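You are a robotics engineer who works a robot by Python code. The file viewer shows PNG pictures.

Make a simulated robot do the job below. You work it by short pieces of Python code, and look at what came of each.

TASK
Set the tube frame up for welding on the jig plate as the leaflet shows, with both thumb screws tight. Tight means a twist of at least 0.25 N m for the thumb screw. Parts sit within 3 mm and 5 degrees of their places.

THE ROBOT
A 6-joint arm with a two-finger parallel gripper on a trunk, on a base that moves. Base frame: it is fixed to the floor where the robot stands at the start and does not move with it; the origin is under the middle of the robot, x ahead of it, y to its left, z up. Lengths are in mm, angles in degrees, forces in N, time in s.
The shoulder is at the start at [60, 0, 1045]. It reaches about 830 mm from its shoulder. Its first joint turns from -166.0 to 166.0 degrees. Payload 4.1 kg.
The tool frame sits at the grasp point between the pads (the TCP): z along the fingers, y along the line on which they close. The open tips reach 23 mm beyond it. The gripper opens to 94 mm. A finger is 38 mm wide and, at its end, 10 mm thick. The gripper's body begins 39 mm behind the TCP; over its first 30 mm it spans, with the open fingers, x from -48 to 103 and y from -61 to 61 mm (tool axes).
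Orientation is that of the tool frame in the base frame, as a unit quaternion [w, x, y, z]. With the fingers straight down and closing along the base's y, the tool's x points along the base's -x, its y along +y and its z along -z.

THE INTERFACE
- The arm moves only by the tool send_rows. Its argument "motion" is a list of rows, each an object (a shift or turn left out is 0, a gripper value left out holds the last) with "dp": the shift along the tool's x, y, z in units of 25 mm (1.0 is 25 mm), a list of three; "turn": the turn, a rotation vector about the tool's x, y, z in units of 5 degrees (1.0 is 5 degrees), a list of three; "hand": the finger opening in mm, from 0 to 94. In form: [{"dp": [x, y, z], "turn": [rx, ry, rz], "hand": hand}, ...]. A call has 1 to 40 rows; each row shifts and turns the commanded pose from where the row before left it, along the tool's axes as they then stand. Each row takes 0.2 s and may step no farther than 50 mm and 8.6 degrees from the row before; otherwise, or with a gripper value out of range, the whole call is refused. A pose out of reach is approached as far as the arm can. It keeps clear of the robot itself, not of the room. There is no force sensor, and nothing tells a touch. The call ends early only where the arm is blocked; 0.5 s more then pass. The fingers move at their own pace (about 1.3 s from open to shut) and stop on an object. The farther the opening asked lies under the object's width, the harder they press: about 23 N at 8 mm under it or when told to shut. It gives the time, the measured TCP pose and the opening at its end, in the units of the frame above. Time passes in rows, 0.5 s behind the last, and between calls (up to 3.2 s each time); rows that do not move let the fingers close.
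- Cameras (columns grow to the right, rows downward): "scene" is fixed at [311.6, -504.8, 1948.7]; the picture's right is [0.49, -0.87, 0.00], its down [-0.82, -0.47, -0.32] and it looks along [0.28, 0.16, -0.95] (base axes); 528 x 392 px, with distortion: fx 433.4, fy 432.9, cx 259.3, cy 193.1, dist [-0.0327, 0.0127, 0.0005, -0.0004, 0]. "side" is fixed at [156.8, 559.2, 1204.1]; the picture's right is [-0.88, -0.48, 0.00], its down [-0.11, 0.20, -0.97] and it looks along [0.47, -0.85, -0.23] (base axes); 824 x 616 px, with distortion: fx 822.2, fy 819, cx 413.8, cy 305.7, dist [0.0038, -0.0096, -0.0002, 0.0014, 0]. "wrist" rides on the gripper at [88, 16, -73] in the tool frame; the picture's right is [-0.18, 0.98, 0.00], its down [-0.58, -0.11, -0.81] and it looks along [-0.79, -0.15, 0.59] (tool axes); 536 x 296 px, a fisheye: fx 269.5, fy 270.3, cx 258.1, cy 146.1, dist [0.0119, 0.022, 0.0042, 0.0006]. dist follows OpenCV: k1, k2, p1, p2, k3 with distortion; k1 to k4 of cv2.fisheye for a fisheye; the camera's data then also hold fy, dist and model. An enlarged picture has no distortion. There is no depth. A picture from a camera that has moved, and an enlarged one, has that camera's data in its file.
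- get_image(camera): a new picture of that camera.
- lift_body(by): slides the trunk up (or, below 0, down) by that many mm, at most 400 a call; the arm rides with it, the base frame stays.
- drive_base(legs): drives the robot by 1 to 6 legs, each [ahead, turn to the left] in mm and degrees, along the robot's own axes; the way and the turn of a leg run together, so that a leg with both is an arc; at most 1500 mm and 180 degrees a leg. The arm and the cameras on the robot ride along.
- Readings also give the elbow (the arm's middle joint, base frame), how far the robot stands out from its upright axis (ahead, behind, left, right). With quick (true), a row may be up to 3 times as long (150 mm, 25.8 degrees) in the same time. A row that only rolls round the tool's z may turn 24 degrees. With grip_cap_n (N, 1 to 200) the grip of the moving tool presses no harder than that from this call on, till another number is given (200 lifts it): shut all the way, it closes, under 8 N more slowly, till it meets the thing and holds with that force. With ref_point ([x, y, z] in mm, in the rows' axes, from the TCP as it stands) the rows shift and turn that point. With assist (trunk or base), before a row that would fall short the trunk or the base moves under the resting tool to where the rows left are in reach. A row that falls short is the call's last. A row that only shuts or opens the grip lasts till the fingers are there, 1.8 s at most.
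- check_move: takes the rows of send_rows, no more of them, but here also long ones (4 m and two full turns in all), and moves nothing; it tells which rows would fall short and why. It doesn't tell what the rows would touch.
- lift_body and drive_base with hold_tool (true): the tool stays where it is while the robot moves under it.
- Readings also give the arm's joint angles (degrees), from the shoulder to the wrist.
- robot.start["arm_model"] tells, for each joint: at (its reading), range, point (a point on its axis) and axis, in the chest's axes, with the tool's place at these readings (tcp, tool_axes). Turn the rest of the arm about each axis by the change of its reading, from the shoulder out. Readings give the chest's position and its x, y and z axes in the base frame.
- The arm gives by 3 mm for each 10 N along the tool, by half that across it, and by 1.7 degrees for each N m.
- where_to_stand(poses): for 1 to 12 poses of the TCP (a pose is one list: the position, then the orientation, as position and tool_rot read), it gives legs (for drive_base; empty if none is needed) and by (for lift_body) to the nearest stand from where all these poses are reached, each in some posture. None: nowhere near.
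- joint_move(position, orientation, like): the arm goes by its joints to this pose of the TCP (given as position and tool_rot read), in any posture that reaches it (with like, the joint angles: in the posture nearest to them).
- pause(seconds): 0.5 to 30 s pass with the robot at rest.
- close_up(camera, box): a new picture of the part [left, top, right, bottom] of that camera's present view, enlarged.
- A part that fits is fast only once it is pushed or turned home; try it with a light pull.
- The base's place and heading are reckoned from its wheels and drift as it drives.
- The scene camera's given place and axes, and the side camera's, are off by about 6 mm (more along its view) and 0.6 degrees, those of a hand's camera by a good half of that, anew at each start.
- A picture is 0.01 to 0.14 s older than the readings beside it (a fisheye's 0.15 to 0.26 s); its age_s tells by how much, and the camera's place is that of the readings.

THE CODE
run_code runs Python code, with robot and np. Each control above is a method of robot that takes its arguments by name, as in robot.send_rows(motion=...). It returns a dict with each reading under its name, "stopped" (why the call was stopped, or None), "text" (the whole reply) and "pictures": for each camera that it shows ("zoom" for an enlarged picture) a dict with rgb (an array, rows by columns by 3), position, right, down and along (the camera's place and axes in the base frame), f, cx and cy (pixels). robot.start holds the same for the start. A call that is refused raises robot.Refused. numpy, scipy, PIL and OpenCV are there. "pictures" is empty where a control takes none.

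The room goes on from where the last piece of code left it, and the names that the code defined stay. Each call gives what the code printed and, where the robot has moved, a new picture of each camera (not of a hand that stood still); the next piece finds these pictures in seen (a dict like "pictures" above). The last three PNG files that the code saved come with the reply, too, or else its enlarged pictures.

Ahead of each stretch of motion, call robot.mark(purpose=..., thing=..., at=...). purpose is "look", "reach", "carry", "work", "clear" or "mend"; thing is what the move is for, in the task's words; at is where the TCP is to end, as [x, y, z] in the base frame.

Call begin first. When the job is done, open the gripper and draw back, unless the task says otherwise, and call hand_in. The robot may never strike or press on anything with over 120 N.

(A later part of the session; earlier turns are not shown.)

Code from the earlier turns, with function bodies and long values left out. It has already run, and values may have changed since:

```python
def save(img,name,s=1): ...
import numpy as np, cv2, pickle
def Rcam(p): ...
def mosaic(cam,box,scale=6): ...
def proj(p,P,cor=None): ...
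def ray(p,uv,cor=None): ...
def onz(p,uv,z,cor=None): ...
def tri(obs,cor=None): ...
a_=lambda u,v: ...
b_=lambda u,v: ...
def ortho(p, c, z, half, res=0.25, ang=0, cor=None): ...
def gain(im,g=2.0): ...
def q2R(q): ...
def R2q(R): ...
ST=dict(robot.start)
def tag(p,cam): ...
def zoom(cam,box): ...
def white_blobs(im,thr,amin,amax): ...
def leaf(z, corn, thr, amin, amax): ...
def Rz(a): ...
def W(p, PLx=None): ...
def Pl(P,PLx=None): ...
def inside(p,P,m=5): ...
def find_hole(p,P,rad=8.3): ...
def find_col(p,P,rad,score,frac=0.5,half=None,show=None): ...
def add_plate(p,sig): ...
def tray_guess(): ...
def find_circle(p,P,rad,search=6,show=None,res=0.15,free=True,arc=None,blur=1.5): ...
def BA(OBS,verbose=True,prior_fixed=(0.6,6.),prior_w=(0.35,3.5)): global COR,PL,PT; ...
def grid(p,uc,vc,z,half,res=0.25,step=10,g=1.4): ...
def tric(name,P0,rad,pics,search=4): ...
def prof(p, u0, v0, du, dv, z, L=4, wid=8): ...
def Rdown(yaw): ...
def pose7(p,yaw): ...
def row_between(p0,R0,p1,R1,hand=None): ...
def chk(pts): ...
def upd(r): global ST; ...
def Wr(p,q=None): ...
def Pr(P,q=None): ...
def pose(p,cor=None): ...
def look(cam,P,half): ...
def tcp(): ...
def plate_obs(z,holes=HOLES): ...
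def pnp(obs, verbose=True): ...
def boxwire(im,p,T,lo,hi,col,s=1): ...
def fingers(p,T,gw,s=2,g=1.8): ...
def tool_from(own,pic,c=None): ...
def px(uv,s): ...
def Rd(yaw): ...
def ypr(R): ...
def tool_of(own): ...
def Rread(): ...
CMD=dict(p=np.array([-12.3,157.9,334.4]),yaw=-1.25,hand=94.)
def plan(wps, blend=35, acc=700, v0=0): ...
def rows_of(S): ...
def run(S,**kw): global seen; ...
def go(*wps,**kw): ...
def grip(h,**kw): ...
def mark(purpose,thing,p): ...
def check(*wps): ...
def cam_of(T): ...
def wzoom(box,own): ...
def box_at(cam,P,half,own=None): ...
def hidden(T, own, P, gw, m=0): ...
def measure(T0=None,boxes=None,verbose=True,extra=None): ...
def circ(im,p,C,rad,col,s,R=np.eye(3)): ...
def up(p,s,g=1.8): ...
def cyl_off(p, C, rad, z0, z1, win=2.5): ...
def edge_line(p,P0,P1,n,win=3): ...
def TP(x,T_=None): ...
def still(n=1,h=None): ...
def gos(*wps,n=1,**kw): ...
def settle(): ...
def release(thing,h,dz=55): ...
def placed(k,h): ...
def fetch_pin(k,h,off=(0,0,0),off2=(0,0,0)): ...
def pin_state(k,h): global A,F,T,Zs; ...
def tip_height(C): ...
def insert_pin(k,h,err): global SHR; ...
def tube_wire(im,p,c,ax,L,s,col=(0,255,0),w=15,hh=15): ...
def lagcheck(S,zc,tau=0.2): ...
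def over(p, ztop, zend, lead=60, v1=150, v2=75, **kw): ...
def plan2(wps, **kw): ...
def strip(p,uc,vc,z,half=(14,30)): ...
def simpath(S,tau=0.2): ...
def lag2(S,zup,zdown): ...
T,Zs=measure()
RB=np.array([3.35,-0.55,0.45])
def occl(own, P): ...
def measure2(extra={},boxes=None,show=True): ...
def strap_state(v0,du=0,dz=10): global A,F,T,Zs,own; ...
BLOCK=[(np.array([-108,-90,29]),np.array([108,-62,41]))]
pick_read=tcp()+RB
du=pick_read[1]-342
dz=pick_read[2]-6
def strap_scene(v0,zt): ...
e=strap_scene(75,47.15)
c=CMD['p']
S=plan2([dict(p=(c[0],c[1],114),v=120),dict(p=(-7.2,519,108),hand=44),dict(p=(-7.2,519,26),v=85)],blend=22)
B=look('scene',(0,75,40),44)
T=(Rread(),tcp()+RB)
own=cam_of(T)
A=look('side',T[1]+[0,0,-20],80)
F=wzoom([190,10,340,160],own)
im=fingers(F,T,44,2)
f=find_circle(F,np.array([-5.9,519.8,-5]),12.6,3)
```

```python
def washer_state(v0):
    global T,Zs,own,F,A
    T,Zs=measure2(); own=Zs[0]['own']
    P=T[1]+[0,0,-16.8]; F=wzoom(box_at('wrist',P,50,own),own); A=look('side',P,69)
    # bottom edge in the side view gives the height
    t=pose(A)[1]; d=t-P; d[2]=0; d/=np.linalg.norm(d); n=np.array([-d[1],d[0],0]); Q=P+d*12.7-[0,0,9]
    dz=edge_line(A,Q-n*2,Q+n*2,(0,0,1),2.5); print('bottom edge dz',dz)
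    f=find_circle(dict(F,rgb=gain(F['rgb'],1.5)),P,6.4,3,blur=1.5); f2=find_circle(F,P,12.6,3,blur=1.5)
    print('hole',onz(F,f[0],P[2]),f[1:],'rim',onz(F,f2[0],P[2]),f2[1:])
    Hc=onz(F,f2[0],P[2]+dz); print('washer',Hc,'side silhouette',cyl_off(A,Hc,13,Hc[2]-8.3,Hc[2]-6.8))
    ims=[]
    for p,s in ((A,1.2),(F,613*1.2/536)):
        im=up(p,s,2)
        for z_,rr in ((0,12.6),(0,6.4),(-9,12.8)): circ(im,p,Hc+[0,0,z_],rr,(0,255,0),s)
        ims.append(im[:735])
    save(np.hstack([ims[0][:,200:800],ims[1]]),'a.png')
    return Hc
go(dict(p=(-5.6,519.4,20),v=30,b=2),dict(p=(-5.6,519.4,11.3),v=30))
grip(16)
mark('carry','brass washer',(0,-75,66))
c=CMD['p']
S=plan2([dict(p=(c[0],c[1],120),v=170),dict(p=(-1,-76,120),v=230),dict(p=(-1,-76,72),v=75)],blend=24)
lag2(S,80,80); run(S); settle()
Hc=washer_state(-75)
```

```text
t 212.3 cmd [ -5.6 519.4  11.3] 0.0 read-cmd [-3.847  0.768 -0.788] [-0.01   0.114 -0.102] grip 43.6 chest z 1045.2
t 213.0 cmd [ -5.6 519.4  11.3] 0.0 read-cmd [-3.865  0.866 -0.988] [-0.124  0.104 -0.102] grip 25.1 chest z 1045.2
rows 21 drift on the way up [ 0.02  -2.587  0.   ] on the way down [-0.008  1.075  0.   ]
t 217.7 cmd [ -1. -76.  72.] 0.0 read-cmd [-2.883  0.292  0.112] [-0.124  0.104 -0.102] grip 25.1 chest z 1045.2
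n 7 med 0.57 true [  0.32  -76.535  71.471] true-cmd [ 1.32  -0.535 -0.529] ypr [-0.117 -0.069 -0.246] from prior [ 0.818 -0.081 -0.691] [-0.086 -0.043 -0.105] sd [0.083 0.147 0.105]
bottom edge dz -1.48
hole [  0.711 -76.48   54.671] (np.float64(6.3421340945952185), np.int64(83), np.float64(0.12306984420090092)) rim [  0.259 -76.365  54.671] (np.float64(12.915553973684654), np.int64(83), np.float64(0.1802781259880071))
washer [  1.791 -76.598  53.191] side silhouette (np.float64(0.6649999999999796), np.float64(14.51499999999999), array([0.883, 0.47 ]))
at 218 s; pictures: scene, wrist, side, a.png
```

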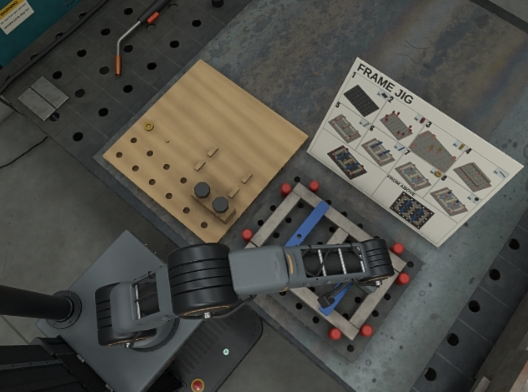

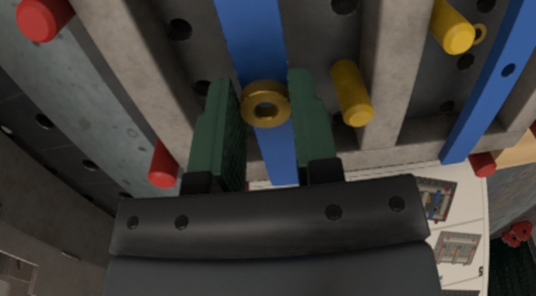

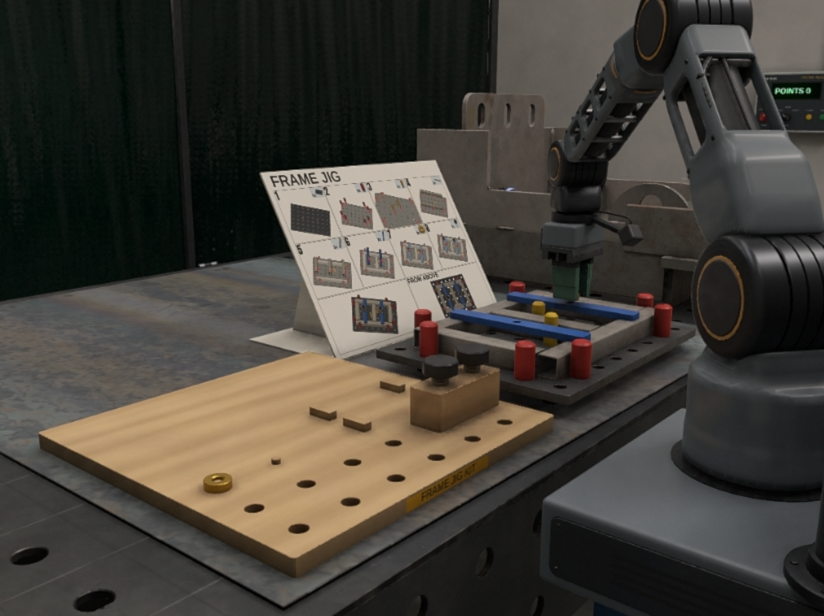

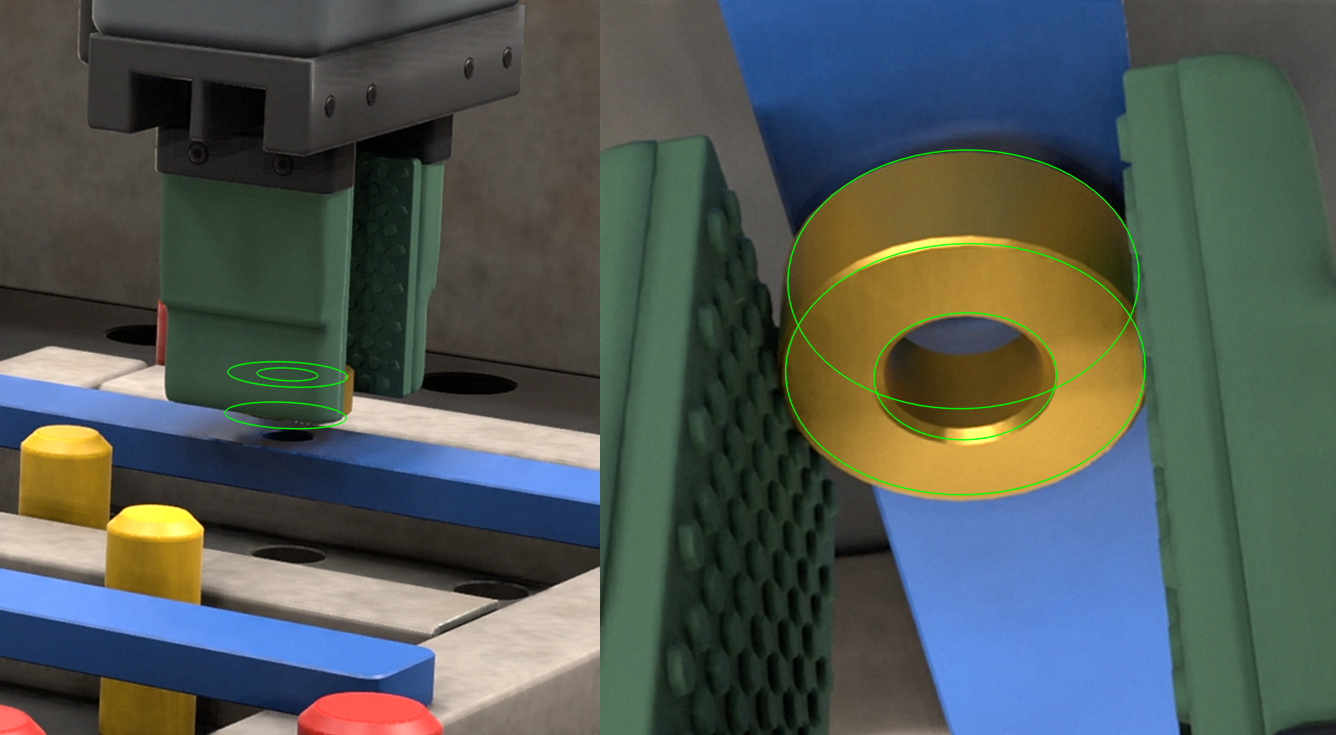

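```python
def washer_state(v0,dzw=16.8):
    global T,Zs,own,F,A
    T,Zs=measure2(); own=Zs[0]['own']
    P=T[1]+[0,0,-dzw]; F=wzoom(box_at('wrist',P,50,own),own); A=look('side',P,69)
    f=find_circle(dict(F,rgb=gain(F['rgb'],1.5)),P,6.4,3,blur=1.5)
    Hc=onz(F,f[0],P[2]); t=pose(A)[1]; d=Hc-t; d[2]=0; d/=np.linalg.norm(d); n=np.array([-d[1],d[0],0])
    e=edge_line(A,Hc-n*13-[0,0,2],Hc-n*13-[0,0,7],n,2); print('washer',Hc,f[1:],'side silhouette off',e)
    ims=[]
    for p,s in ((A,1.2),(F,613*1.2/536)):
        im=up(p,s,2)
        for z_,rr in ((0,12.6),(0,6.4),(-9,12.8)): circ(im,p,Hc+[0,0,z_],rr,(0,255,0),s)
        ims.append(im[:735])
    save(np.hstack([ims[0][:,200:800],ims[1]]),'a.png')
    return Hc
c=CMD['p']+[-0.2,1.1,0]
go(dict(p=(c[0],c[1],70),v=12,b=0.5),dict(p=(c[0],c[1],66.2),v=14)); settle()
Hc=washer_state(-75)
```

```text
t 219.0 cmd [ -1.2 -74.9  66.2] 0.0 read-cmd [-1.511 -1.105 -0.888] [-0.01   0.114 -0.102] grip 25.1 chest z 1045.2
n 7 med 0.62 true [ -0.623 -75.448  66.411] true-cmd [ 0.577 -0.548  0.211] ypr [-0.124 -0.065 -0.243] from prior [-1.262  1.106  0.749] [-0.094 -0.04  -0.102] sd [0.08  0.136 0.099]
washer [ -0.22  -75.384  49.611] (np.float64(6.332090995036394), np.int64(84), np.float64(0.12183087200412393)) side silhouette off 0.07
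at 220 s; pictures: scene, wrist, side, a.png
```

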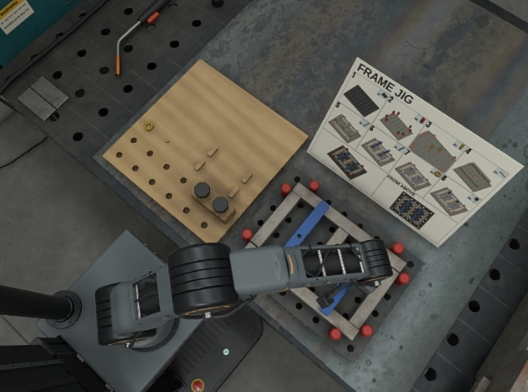

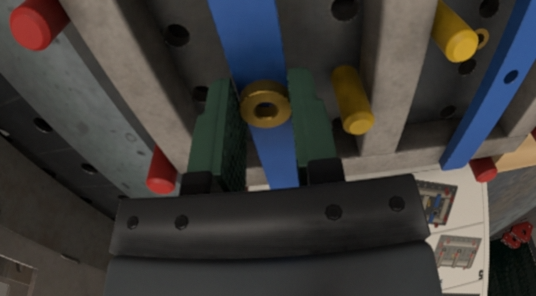

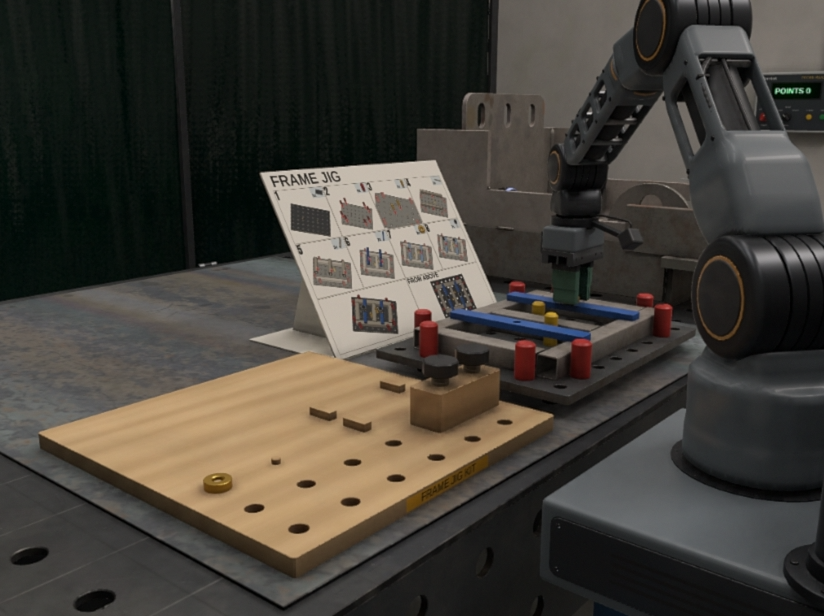

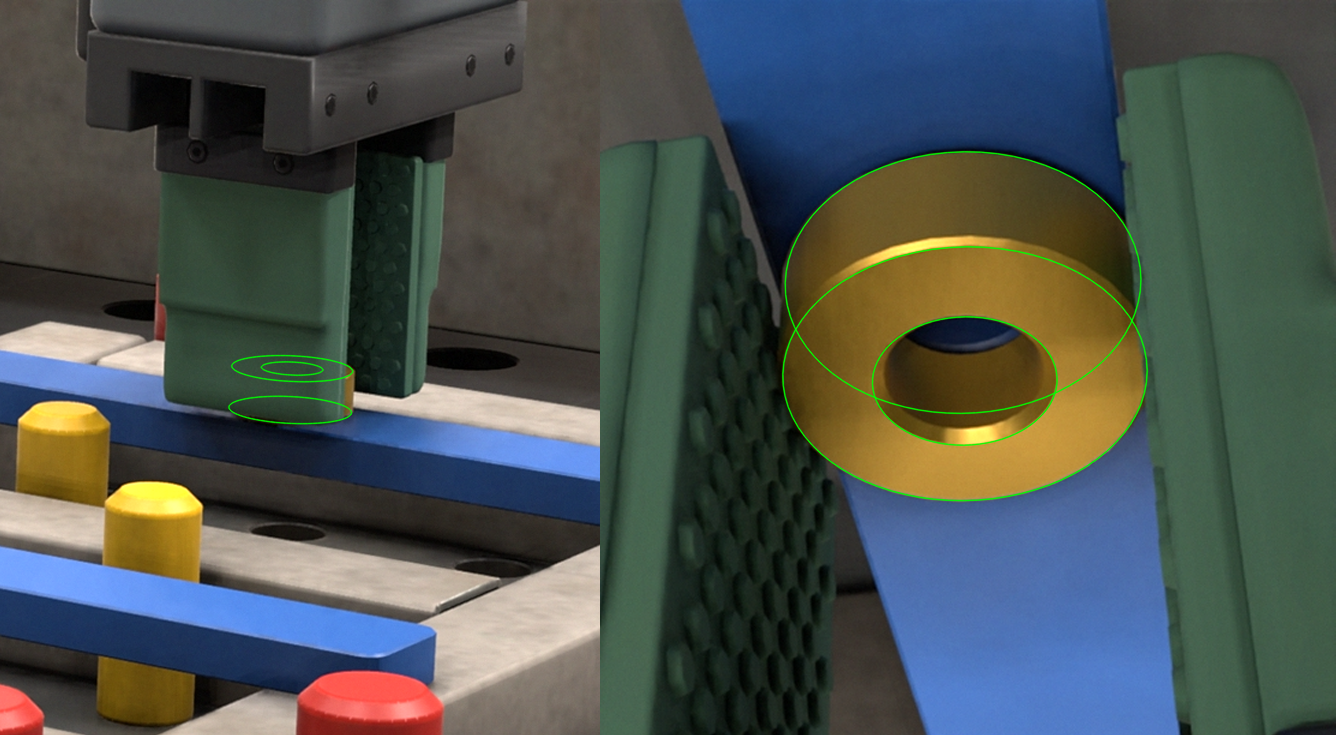

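```python
c=CMD['p']
mark('clear','brass washer',c+[0,0,50])
run([[c[0],c[1],65.4,0,16],[c[0],c[1],65.4,0,42]])
if ST['grip_width']<38: grip(42)
c=CMD['p']
mark('reach','brass washer',(-6,590,11))
S=plan2([dict(p=(c[0],c[1],114),v=120),dict(p=(-5.9,589.2,108),hand=44),dict(p=(-5.9,589.2,30),v=85,b=2),dict(p=(-5.9,589.2,11.8),v=40)][:3],blend=22)
S=np.vstack([S[:-1],[[-5.9,589.2,z_,0,44] for z_ in (28,20,14,11.8)]]); print(S[-8:,2])
lag2(S,80,40); run(S)
print(tcp()+RB)
grip(16); pick_read=tcp()+RB; print('pick at',pick_read)
B=look('scene',(0,-75,49),44); f=find_circle(B,np.array([0,-75,49.]),12.6,3); print('washer 1',onz(B,f[0],49),f[1:])
mark('carry','brass washer',(0,75,66))
c=CMD['p']
S=plan2([dict(p=(c[0],c[1],120),v=170),dict(p=(-0.8,75,120),v=230),dict(p=(-0.8,75,72),v=75)],blend=24)
run(S); settle()
Hc=washer_state(75,pick_read[2]+5)
```

```text
t 220.4 cmd [ -1.2 -74.9  65.4] 0.0 read-cmd [-1.511 -1.105 -0.288] [-0.01   0.114 -0.102] grip 41.8 chest z 1045.2
[92.803 76.046 59.53  43.015 28.    20.    14.    11.8  ]
rows 25 drift on the way up [-0.005  0.729  0.   ] on the way down [ 0.002 -0.26   0.   ]
t 225.9 cmd [ -5.9 589.2  11.8] 0.0 read-cmd [-1.457 -0.066 -1.488] [-0.125  0.104  0.241] grip 42.8 chest z 1045.2
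[ -4.007 588.584  10.762]
t 226.8 cmd [ -5.9 589.2  11.8] 0.0 read-cmd [-1.376  0.051 -1.688] [-0.125  0.104  0.241] grip 25.0 chest z 1045.2
pick at [ -3.926 588.701  10.562]
washer 1 [ -0.429 -75.593  49.   ] (np.float64(12.653336789761676), np.int64(90), np.float64(0.04390984316427616))
t 231.0 cmd [-0.8 75.  72. ] 0.0 read-cmd [-2.354 -0.391 -1.788] [-0.125  0.104  0.241] grip 25.0 chest z 1045.2
n 6 med 0.25 true [-0.099 75.122 71.495] true-cmd [ 0.701  0.122 -0.505] ypr [-0.148 -0.043  0.193] from prior [0.018 1.018 0.633] [-0.004 -0.006 -0.008] sd [0.169 0.151 0.186]
washer [-0.094 75.191 55.933] (np.float64(6.295168833797735), np.int64(87), np.float64(0.11057080598568002)) side silhouette off -0.2
at 231 s; pictures: scene, wrist, side, a.png
```

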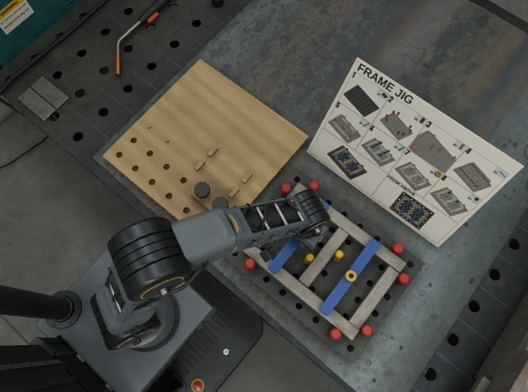

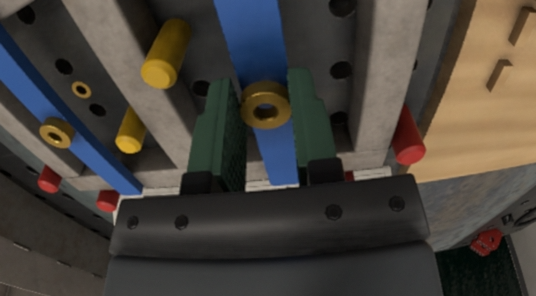

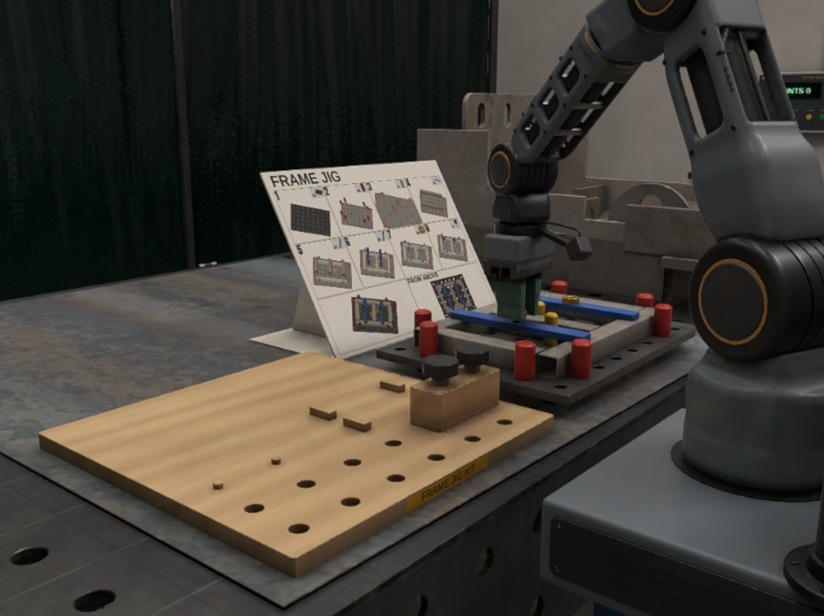

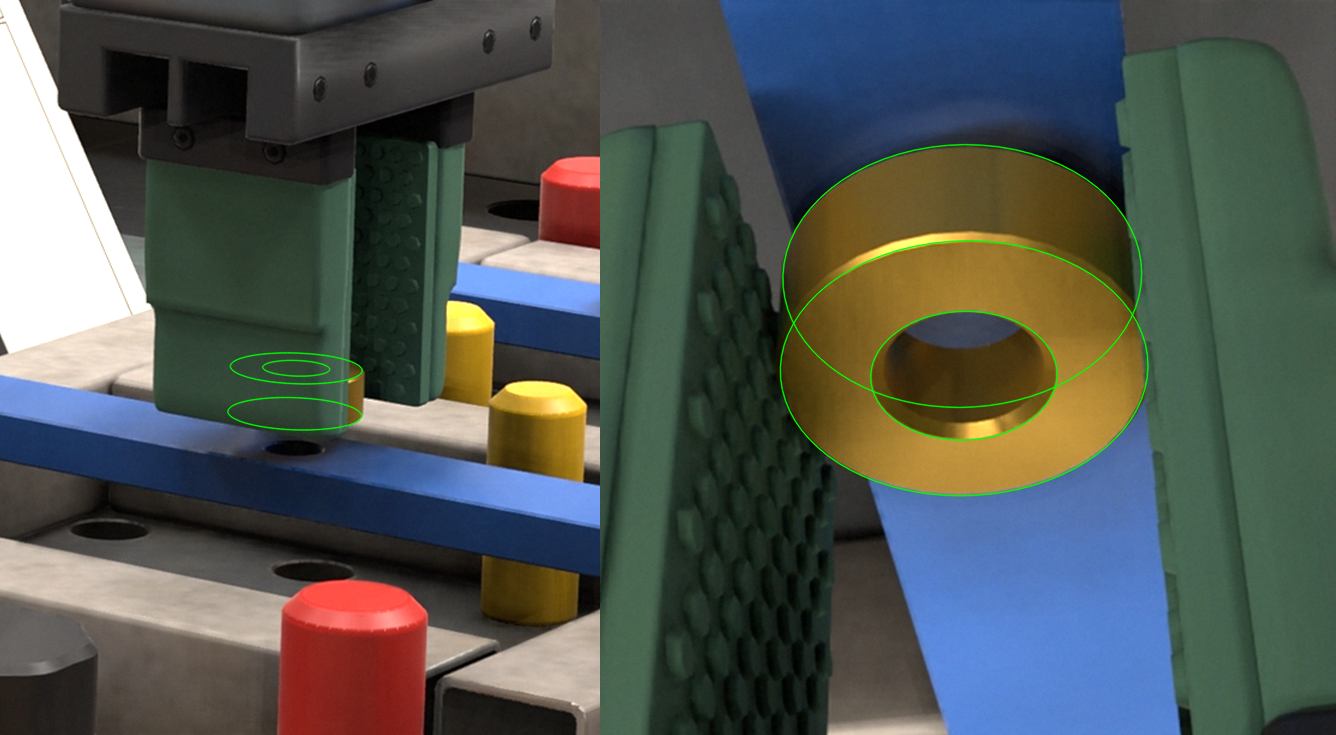

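```python
c=CMD['p']+[0.1,-0.1,0]
go(dict(p=(c[0],c[1],65.0),v=14))
release('brass washer',42)
c=CMD['p']
mark('reach','thumb screw',(-62,270,62))
S=plan2([dict(p=(c[0],c[1],122),v=120),dict(p=(-62.8,269.6,122),yaw=90,hand=56),dict(p=(-62.8,269.6,88),v=70)],blend=20)
lag2(S,75,92); run(S); settle()
B=look('scene',(0,-75,49),44); 
T=(Rread(),tcp()+RB); own=cam_of(T); print(T[1])
A=look('side',T[1]+[0,0,-20],70); F=wzoom([180,10,350,180],own)
def octa(im,p,C,af,s,yaw=0,col=(0,255,0)):
    th=np.radians(np.arange(9)*45+22.5+yaw); P=np.array(C)+af/2/np.cos(np.pi/8)*np.stack([np.cos(th),np.sin(th),0*th],-1)
    uv=(proj(p,P)+0.5)*s-0.5; cv2.polylines(im,[(uv*16).astype(np.int32)],True,col,1,cv2.LINE_AA,4)
for p,s,n in ((A,1.4,'a'),(F,2,'b')):
    im=fingers(p,T,56,s,2.4); octa(im,p,(-62,270,58),35.4,s); octa(im,p,(-62,270,56.5),38,s); octa(im,p,(-62,270,42),38,s); circ(im,p,(-62,270,32),10,(0,255,0),s); save(im,n+'.png')
```

```text
t 232.3 cmd [-0.7 74.9 65. ] 0.0 read-cmd [-2.784  0.97  -0.588] [-0.125  0.104  0.241] grip 25.0 chest z 1045.2
t 233.1 cmd [-0.7 74.9 65. ] 0.0 read-cmd [-2.882  0.953 -0.588] [-0.125  0.104  0.241] grip 42.1 chest z 1045.2
rows 18 drift on the way up [-0.003  0.01   0.007] on the way down [ 0.382 -1.199 -0.029]
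t 237.1 cmd [-62.8 269.6  88. ] 90.0 read-cmd [-3.263  1.665  0.112] [-0.03   0.323 90.247] grip 55.9 chest z 1045.2
[-62.793 270.599  88.962]
at 238 s; pictures: scene, wrist, side, a.png, b.png
```

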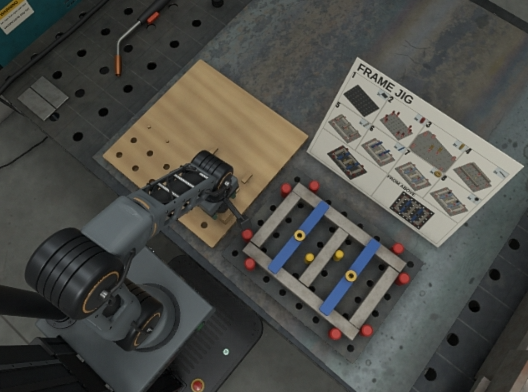

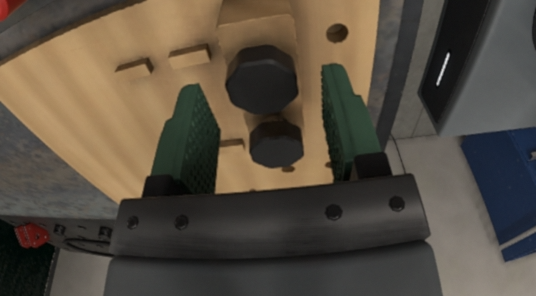

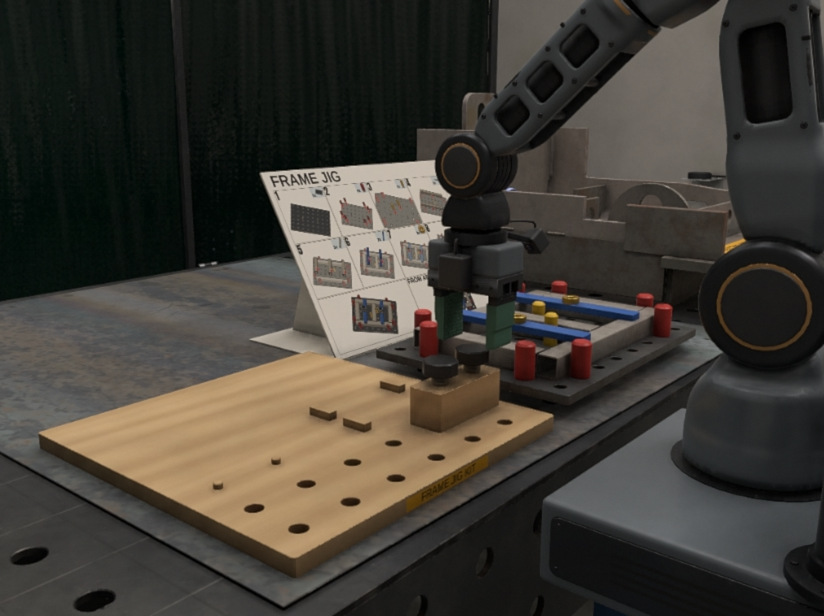

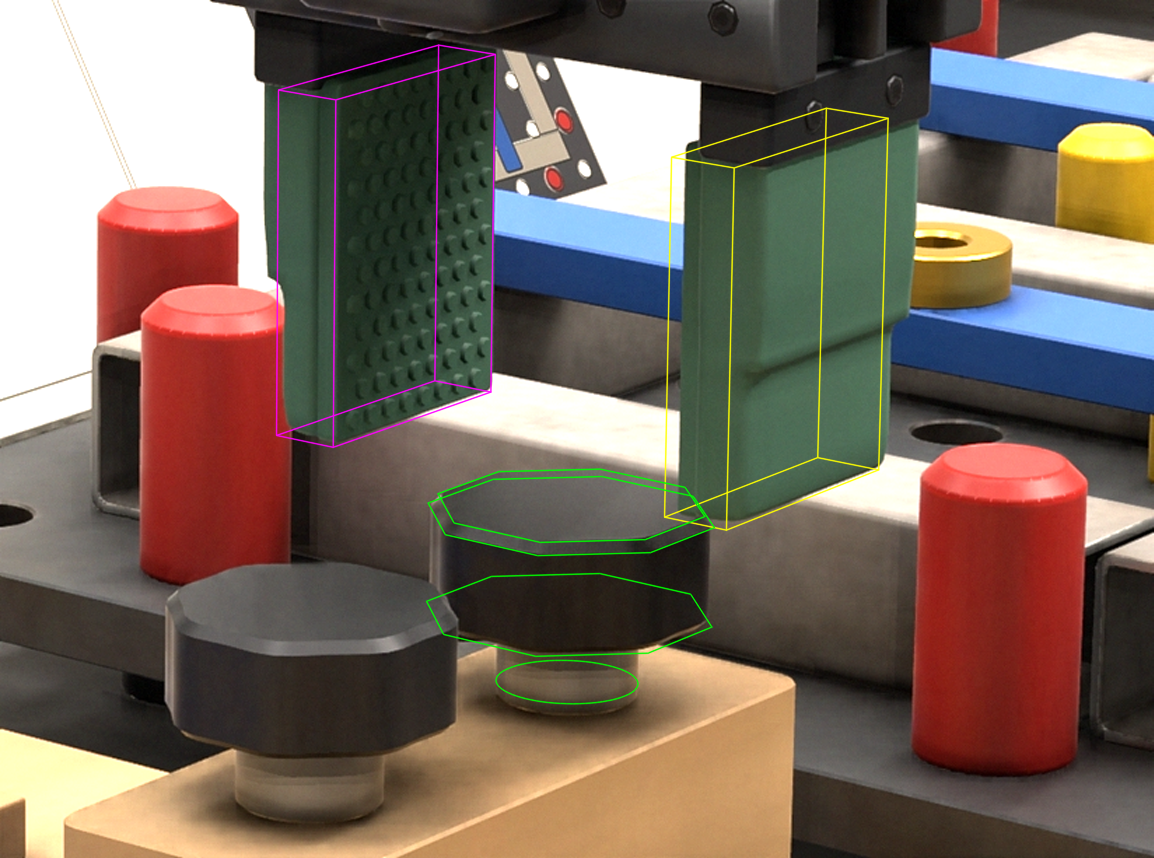

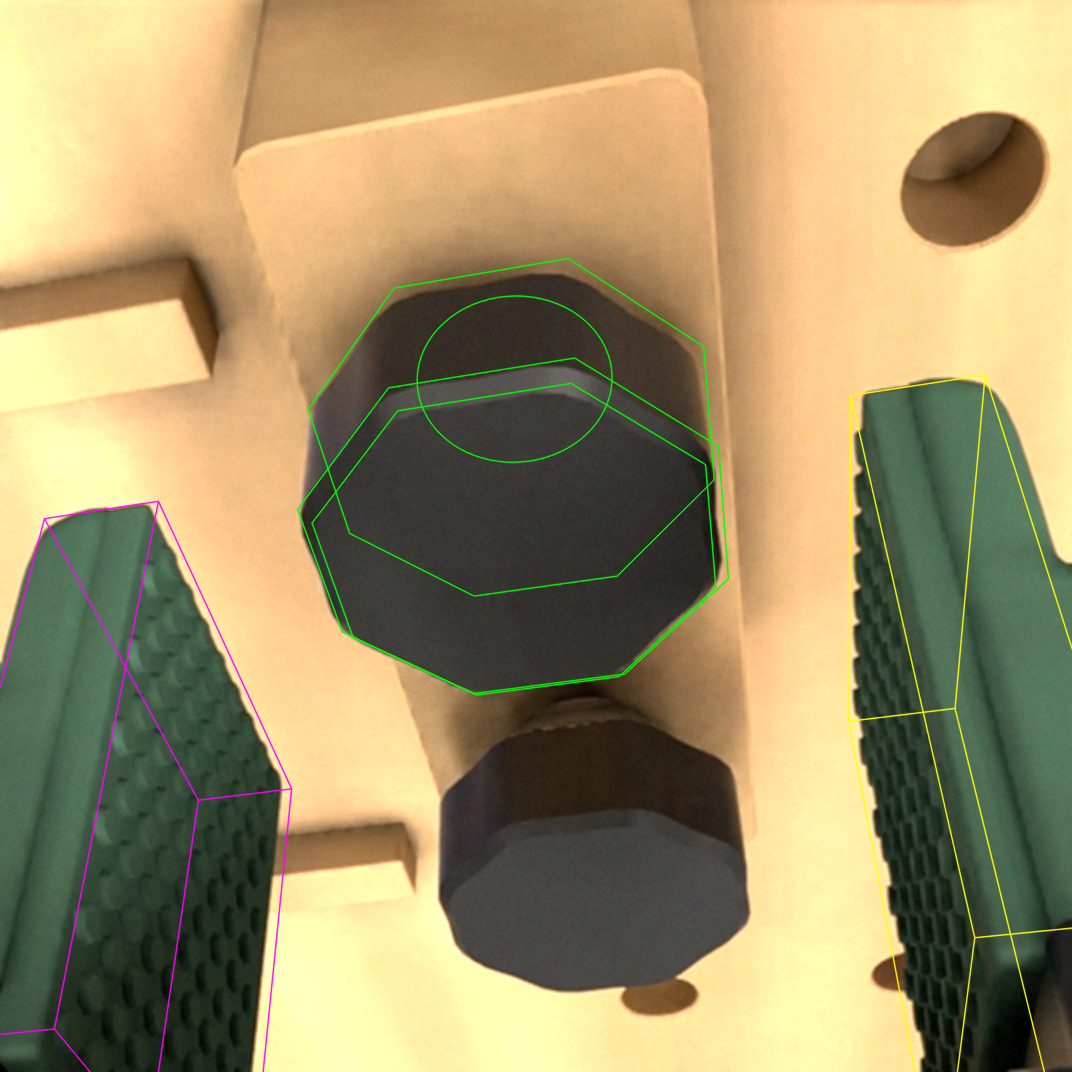

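```python
go(dict(p=(-61.7,269.6,80),v=30,b=2),dict(p=(-61.7,269.6,60.3),v=50))
grip(28); pick_read=tcp()+RB; print('pick at',pick_read)
print(check(((-62,270,165),90),((0,-75,165),120),((0,-75,85),120)))
mark('carry','thumb screw',(0,-75,92))
c=CMD['p']
S=plan2([dict(p=(c[0],c[1],125),v=70,b=5),dict(p=(c[0],c[1],180),v=130),dict(p=(-0.8,-75.2,180),yaw=122,v=200),dict(p=(-0.8,-75.2,150),v=70)],blend=20)
lag2(S,130,155); run(S); settle()
print(ST['joint angles'])
T,Zs=measure2(); own=Zs[0]['own']
A=look('side',T[1]+[0,0,-55],70); F=wzoom([190,0,340,170],own)
for p,s,n in ((A,1.6,'a'),(F,2,'b')):
    im=up(p,s,2.2); C=T[1]+[0,0,58-pick_read[2]]
    octa(im,p,C,35.4,s,122); octa(im,p,C-[0,0,16],38,s,122); circ(im,p,C-[0,0,28],10,(0,255,0),s)
    for d in (78,88): circ(im,p,C-[0,0,d],4,(0,255,0),s)
    circ(im,p,(-0.4,-75.6,49),6.3,(0,255,255),s); save(im,n+'.png')
```

```text
t 238.9 cmd [-61.7 269.6  60.3] 90.0 read-cmd [-3.766  0.045 -0.888] [-0.03   0.323 90.247] grip 55.9 chest z 1045.2
t 239.8 cmd [-61.7 269.6  60.3] 90.0 read-cmd [-3.569  0.081 -0.988] [-0.03   0.323 90.247] grip 38.5 chest z 1045.2
pick at [-61.919 269.131  59.762]
every row is in reach
rows 18 drift on the way up [0. 0. 0.] on the way down [-0.406  2.3   -0.024]
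t 243.9 cmd [ -0.8 -75.2 150. ] 122.0 read-cmd [-4.514 -0.461  1.212] [  0.303   0.116 121.668] grip 38.5 chest z 1045.2
[39.1, 24.9, 0.0, 88.3, 0.2, 67.0, -162.1]
n 4 med 0.42 true [ -2.046 -75.219 150.551] true-cmd [-1.246 -0.019  0.551] ypr [  0.42    0.088 121.755] from prior [-0.082  0.992 -0.612] [-0.012 -0.086  0.221] sd [0.323 0.206 0.195]
at 244 s; pictures: scene, wrist, side, a.png, b.png
```

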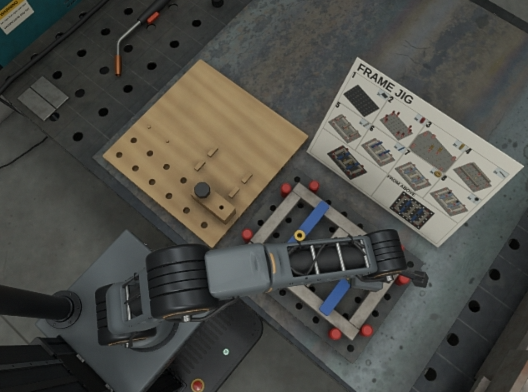

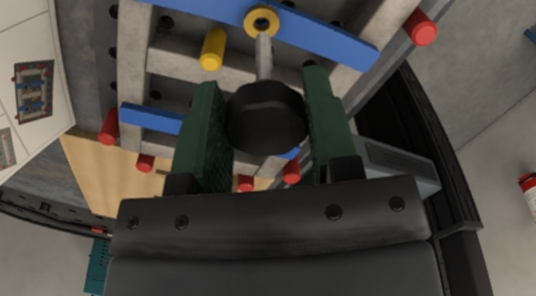

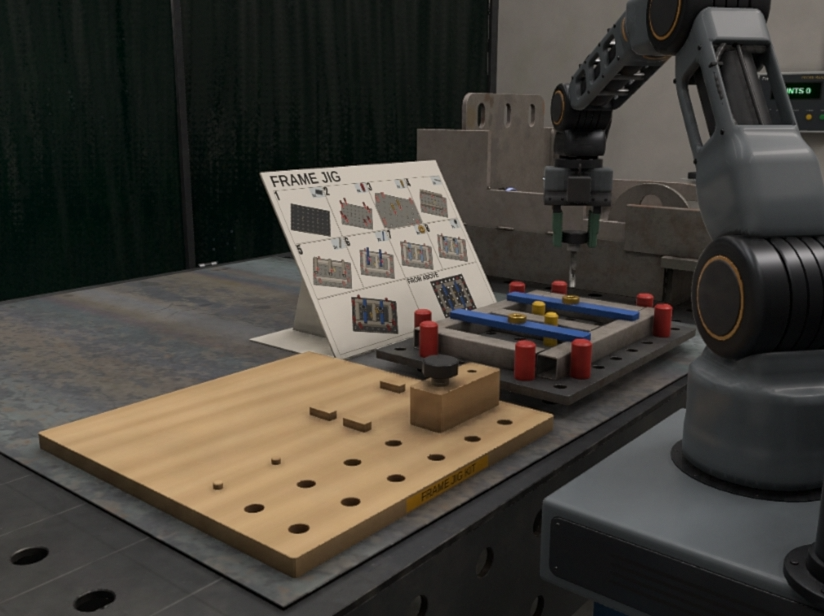

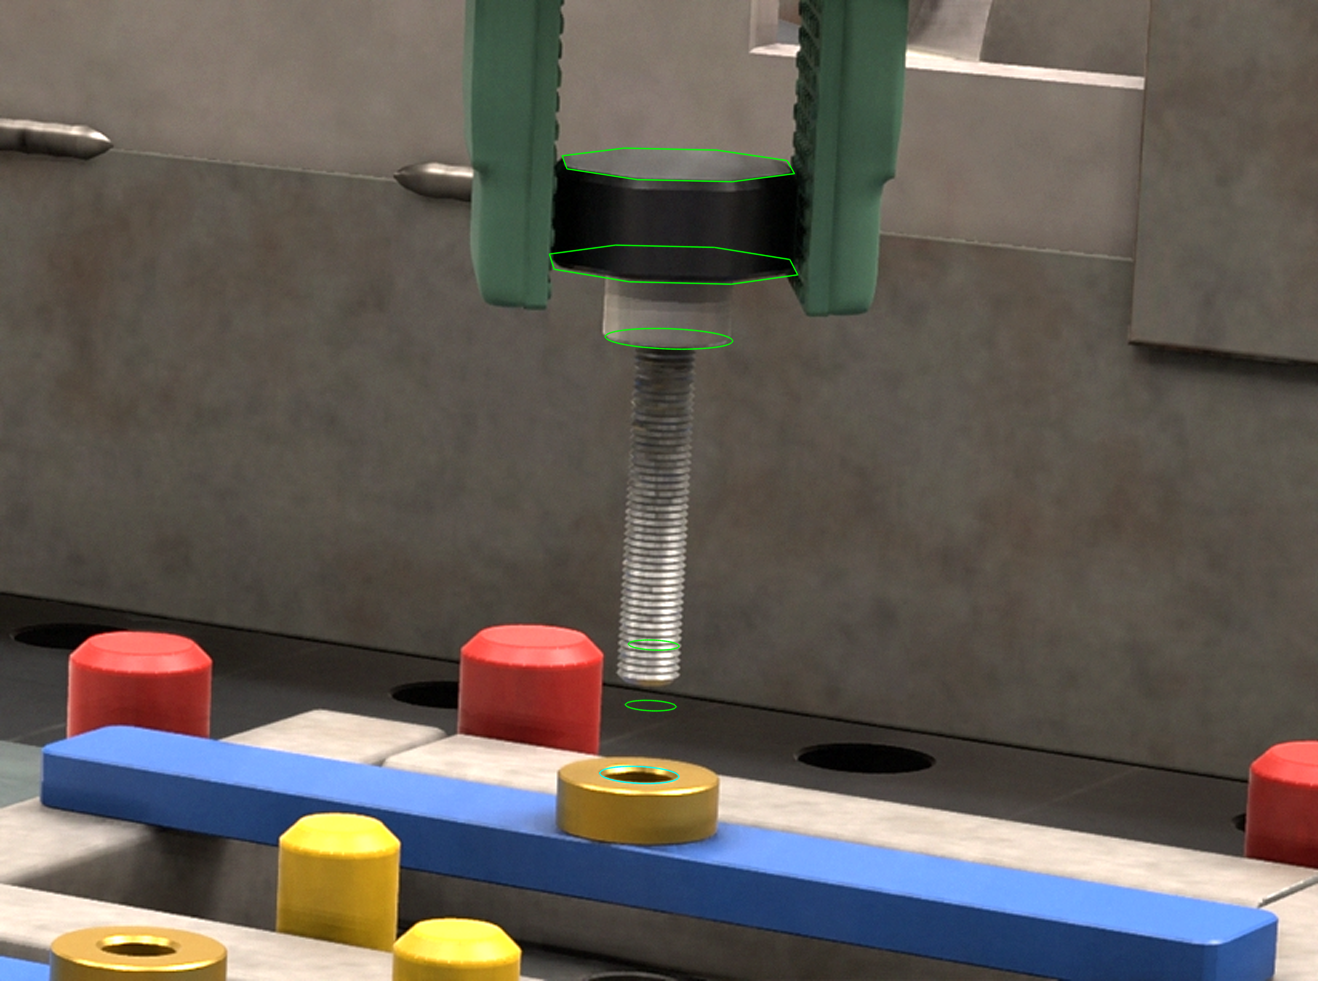

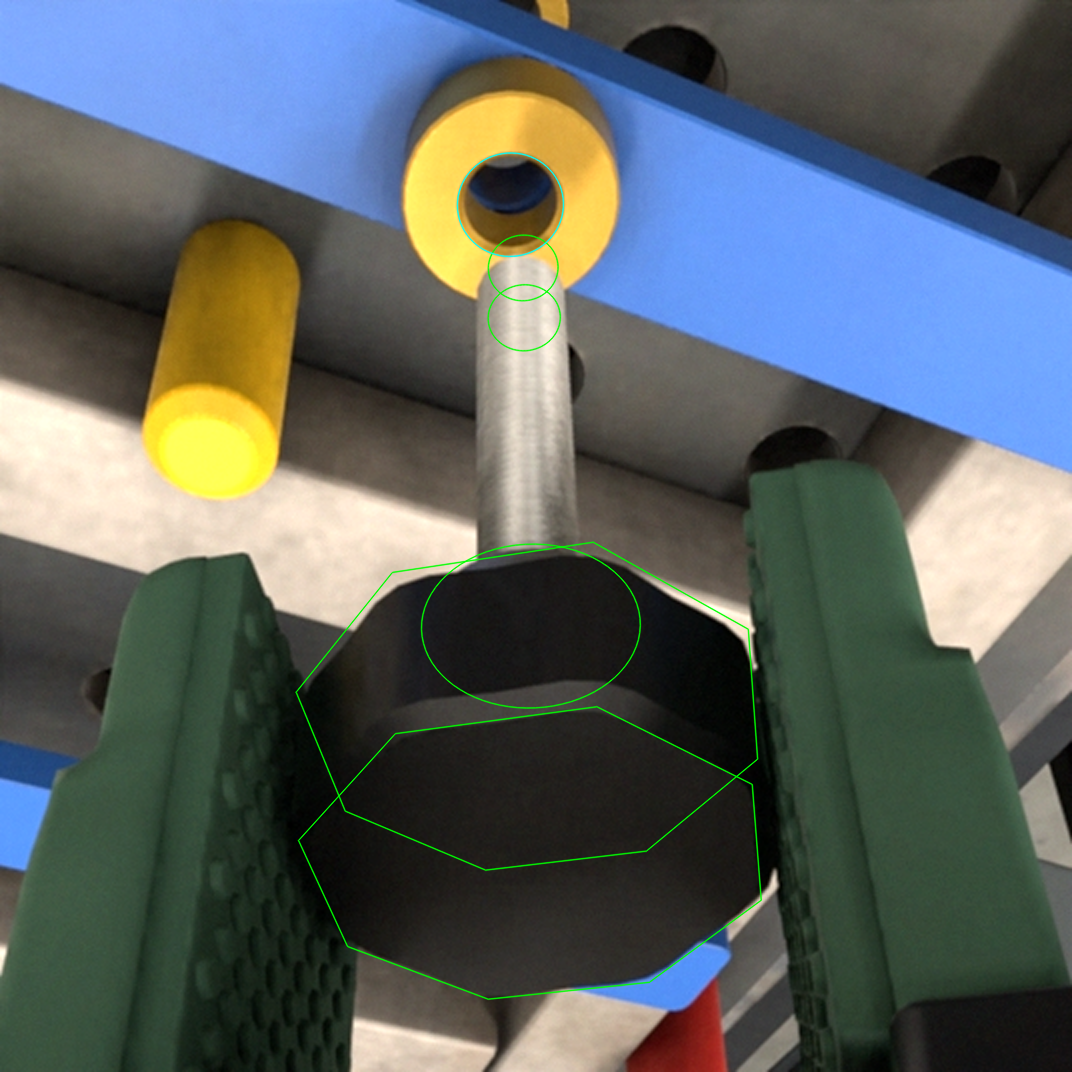

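```python
def screw_tip(ztop_guess):
    # tip place from the side silhouette and the wrist view of the tip's end
    A=look('side',T[1]+[0,0,-55],69); C=np.array([T[1][0],T[1][1],ztop_guess-84])
    t=pose(A)[1]; d=t-C; d[2]=0; d/=np.linalg.norm(d); n=np.array([-d[1],d[0],0])
    Q=C+[0,0,56]+d*9.8+n*0; dz=edge_line(A,C+[0,0,56]+d*7+n*6.5,C+[0,0,56]+d*5.5+n*8,(0,0,1),2)
    o1=cyl_off(A,C,4.8,C[2]+2,C[2]+12,2); o2=cyl_off(A,C,10,C[2]+57.5,C[2]+61,2)
    print('collar dz',dz,'side tip',o1,'collar',o2[:2])
    F=wzoom(box_at('wrist',C,25,own),own); o3=cyl_off(F,C,5,C[2]+3,C[2]+20,2); print('wrist',o3)
    g=grid(F,C[0],C[1],C[2]+0.8,(10,10),0.03,1,1.3); return g,A
g,A=screw_tip(T[1][2]+58-pick_read[2]); save(g,'a.png',1.3)
A=look('side',(0,-75,60),69); x=proj(A,np.array([-1.5,-75,62])).astype(int)
save(gain(A['rgb'][x[1]-60:x[1]+90,x[0]-100:x[0]+100],2),'b.png',5)
```

```text
collar dz 0.13 side tip (np.float64(0.6850000000000023), np.float64(4.845), array([0.884, 0.468])) collar (np.float64(0.6400000000000023), np.float64(9.82))
wrist (np.float64(-0.24499999999999833), np.float64(4.925), array([-0.919, -0.395]))
at 244 s; pictures: a.png, b.png
```

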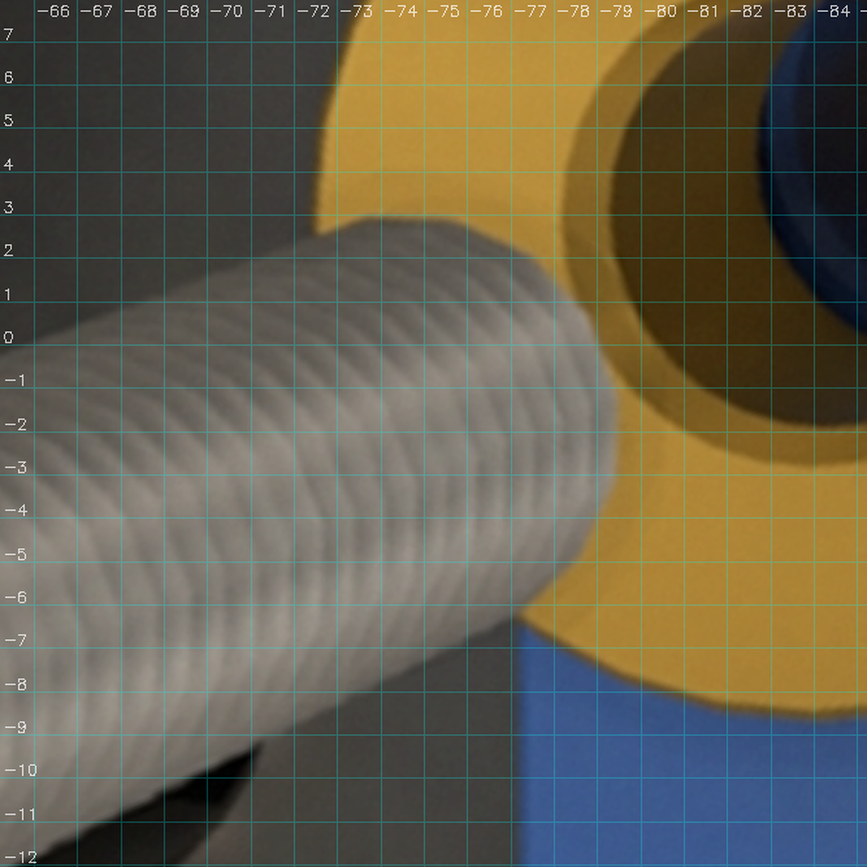

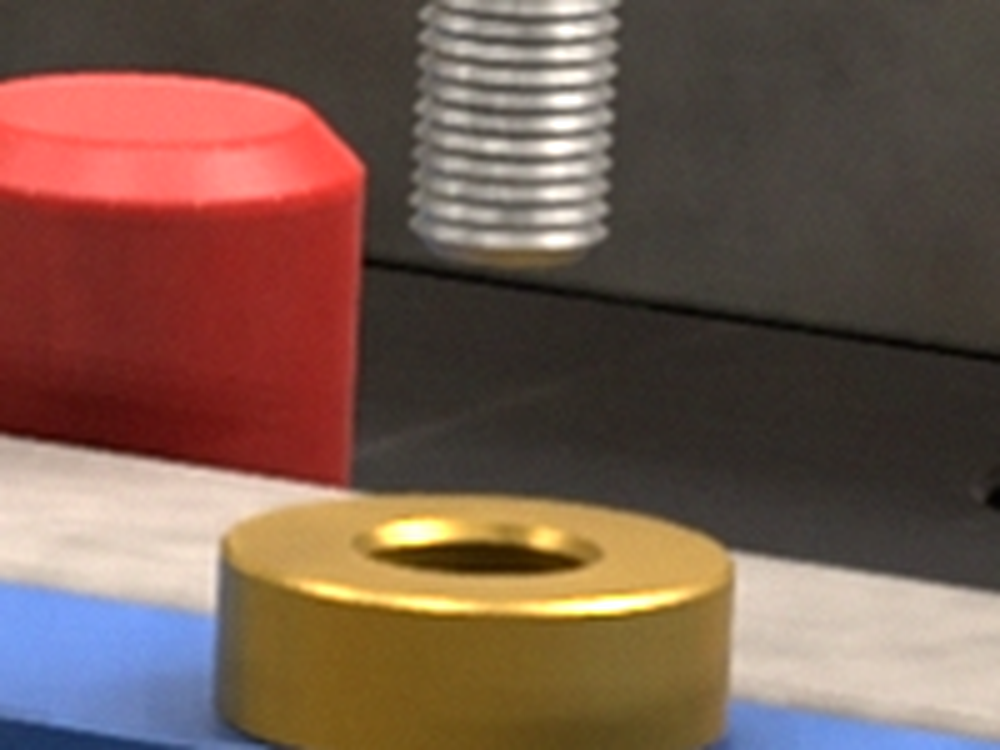

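```python
c=CMD['p']+[1.9,-1.4,0]; z0=tcp()[2]
go(dict(p=(c[0],c[1],145),v=15,b=1),dict(p=(c[0],c[1],121),v=25)); settle()
print('tip z',64.9-(z0-tcp()[2]))
EX={'w':(np.array([-0.2,75.1,49.]),12.6)}
T,Zs=measure2(); own=Zs[0]['own']
A=look('side',T[1]+[0,0,-55],69); F=wzoom([190,0,340,170],own)
for p,s,n in ((A,1.6,'a'),(F,2,'b')):
    im=up(p,s,2.2); circ(im,p,(-0.4,-75.6,49),12.6,(0,255,255),s); save(im,n+'.png')
print(cyl_off(A,(0,-75),4.8,53,63,2.5))
```

```text
t 246.1 cmd [  1.1 -76.6 121. ] 122.0 read-cmd [-1.953 -0.695 -1.988] [  0.303   0.116 121.574] grip 38.5 chest z 1045.2
tip z 33.50000000000014
n 5 med 0.68 true [  0.566 -75.829 119.72 ] true-cmd [-0.534  0.771 -1.28 ] ypr [  0.418   0.133 121.764] from prior [-1.797  1.837 -0.042] [-0.014 -0.04   0.23 ] sd [0.282 0.179 0.182]
(np.float64(0.7699999999999787), np.float64(5.2499999999999964), array([0.883, 0.47 ]))
at 247 s; pictures: scene, wrist, side, a.png, b.png
```

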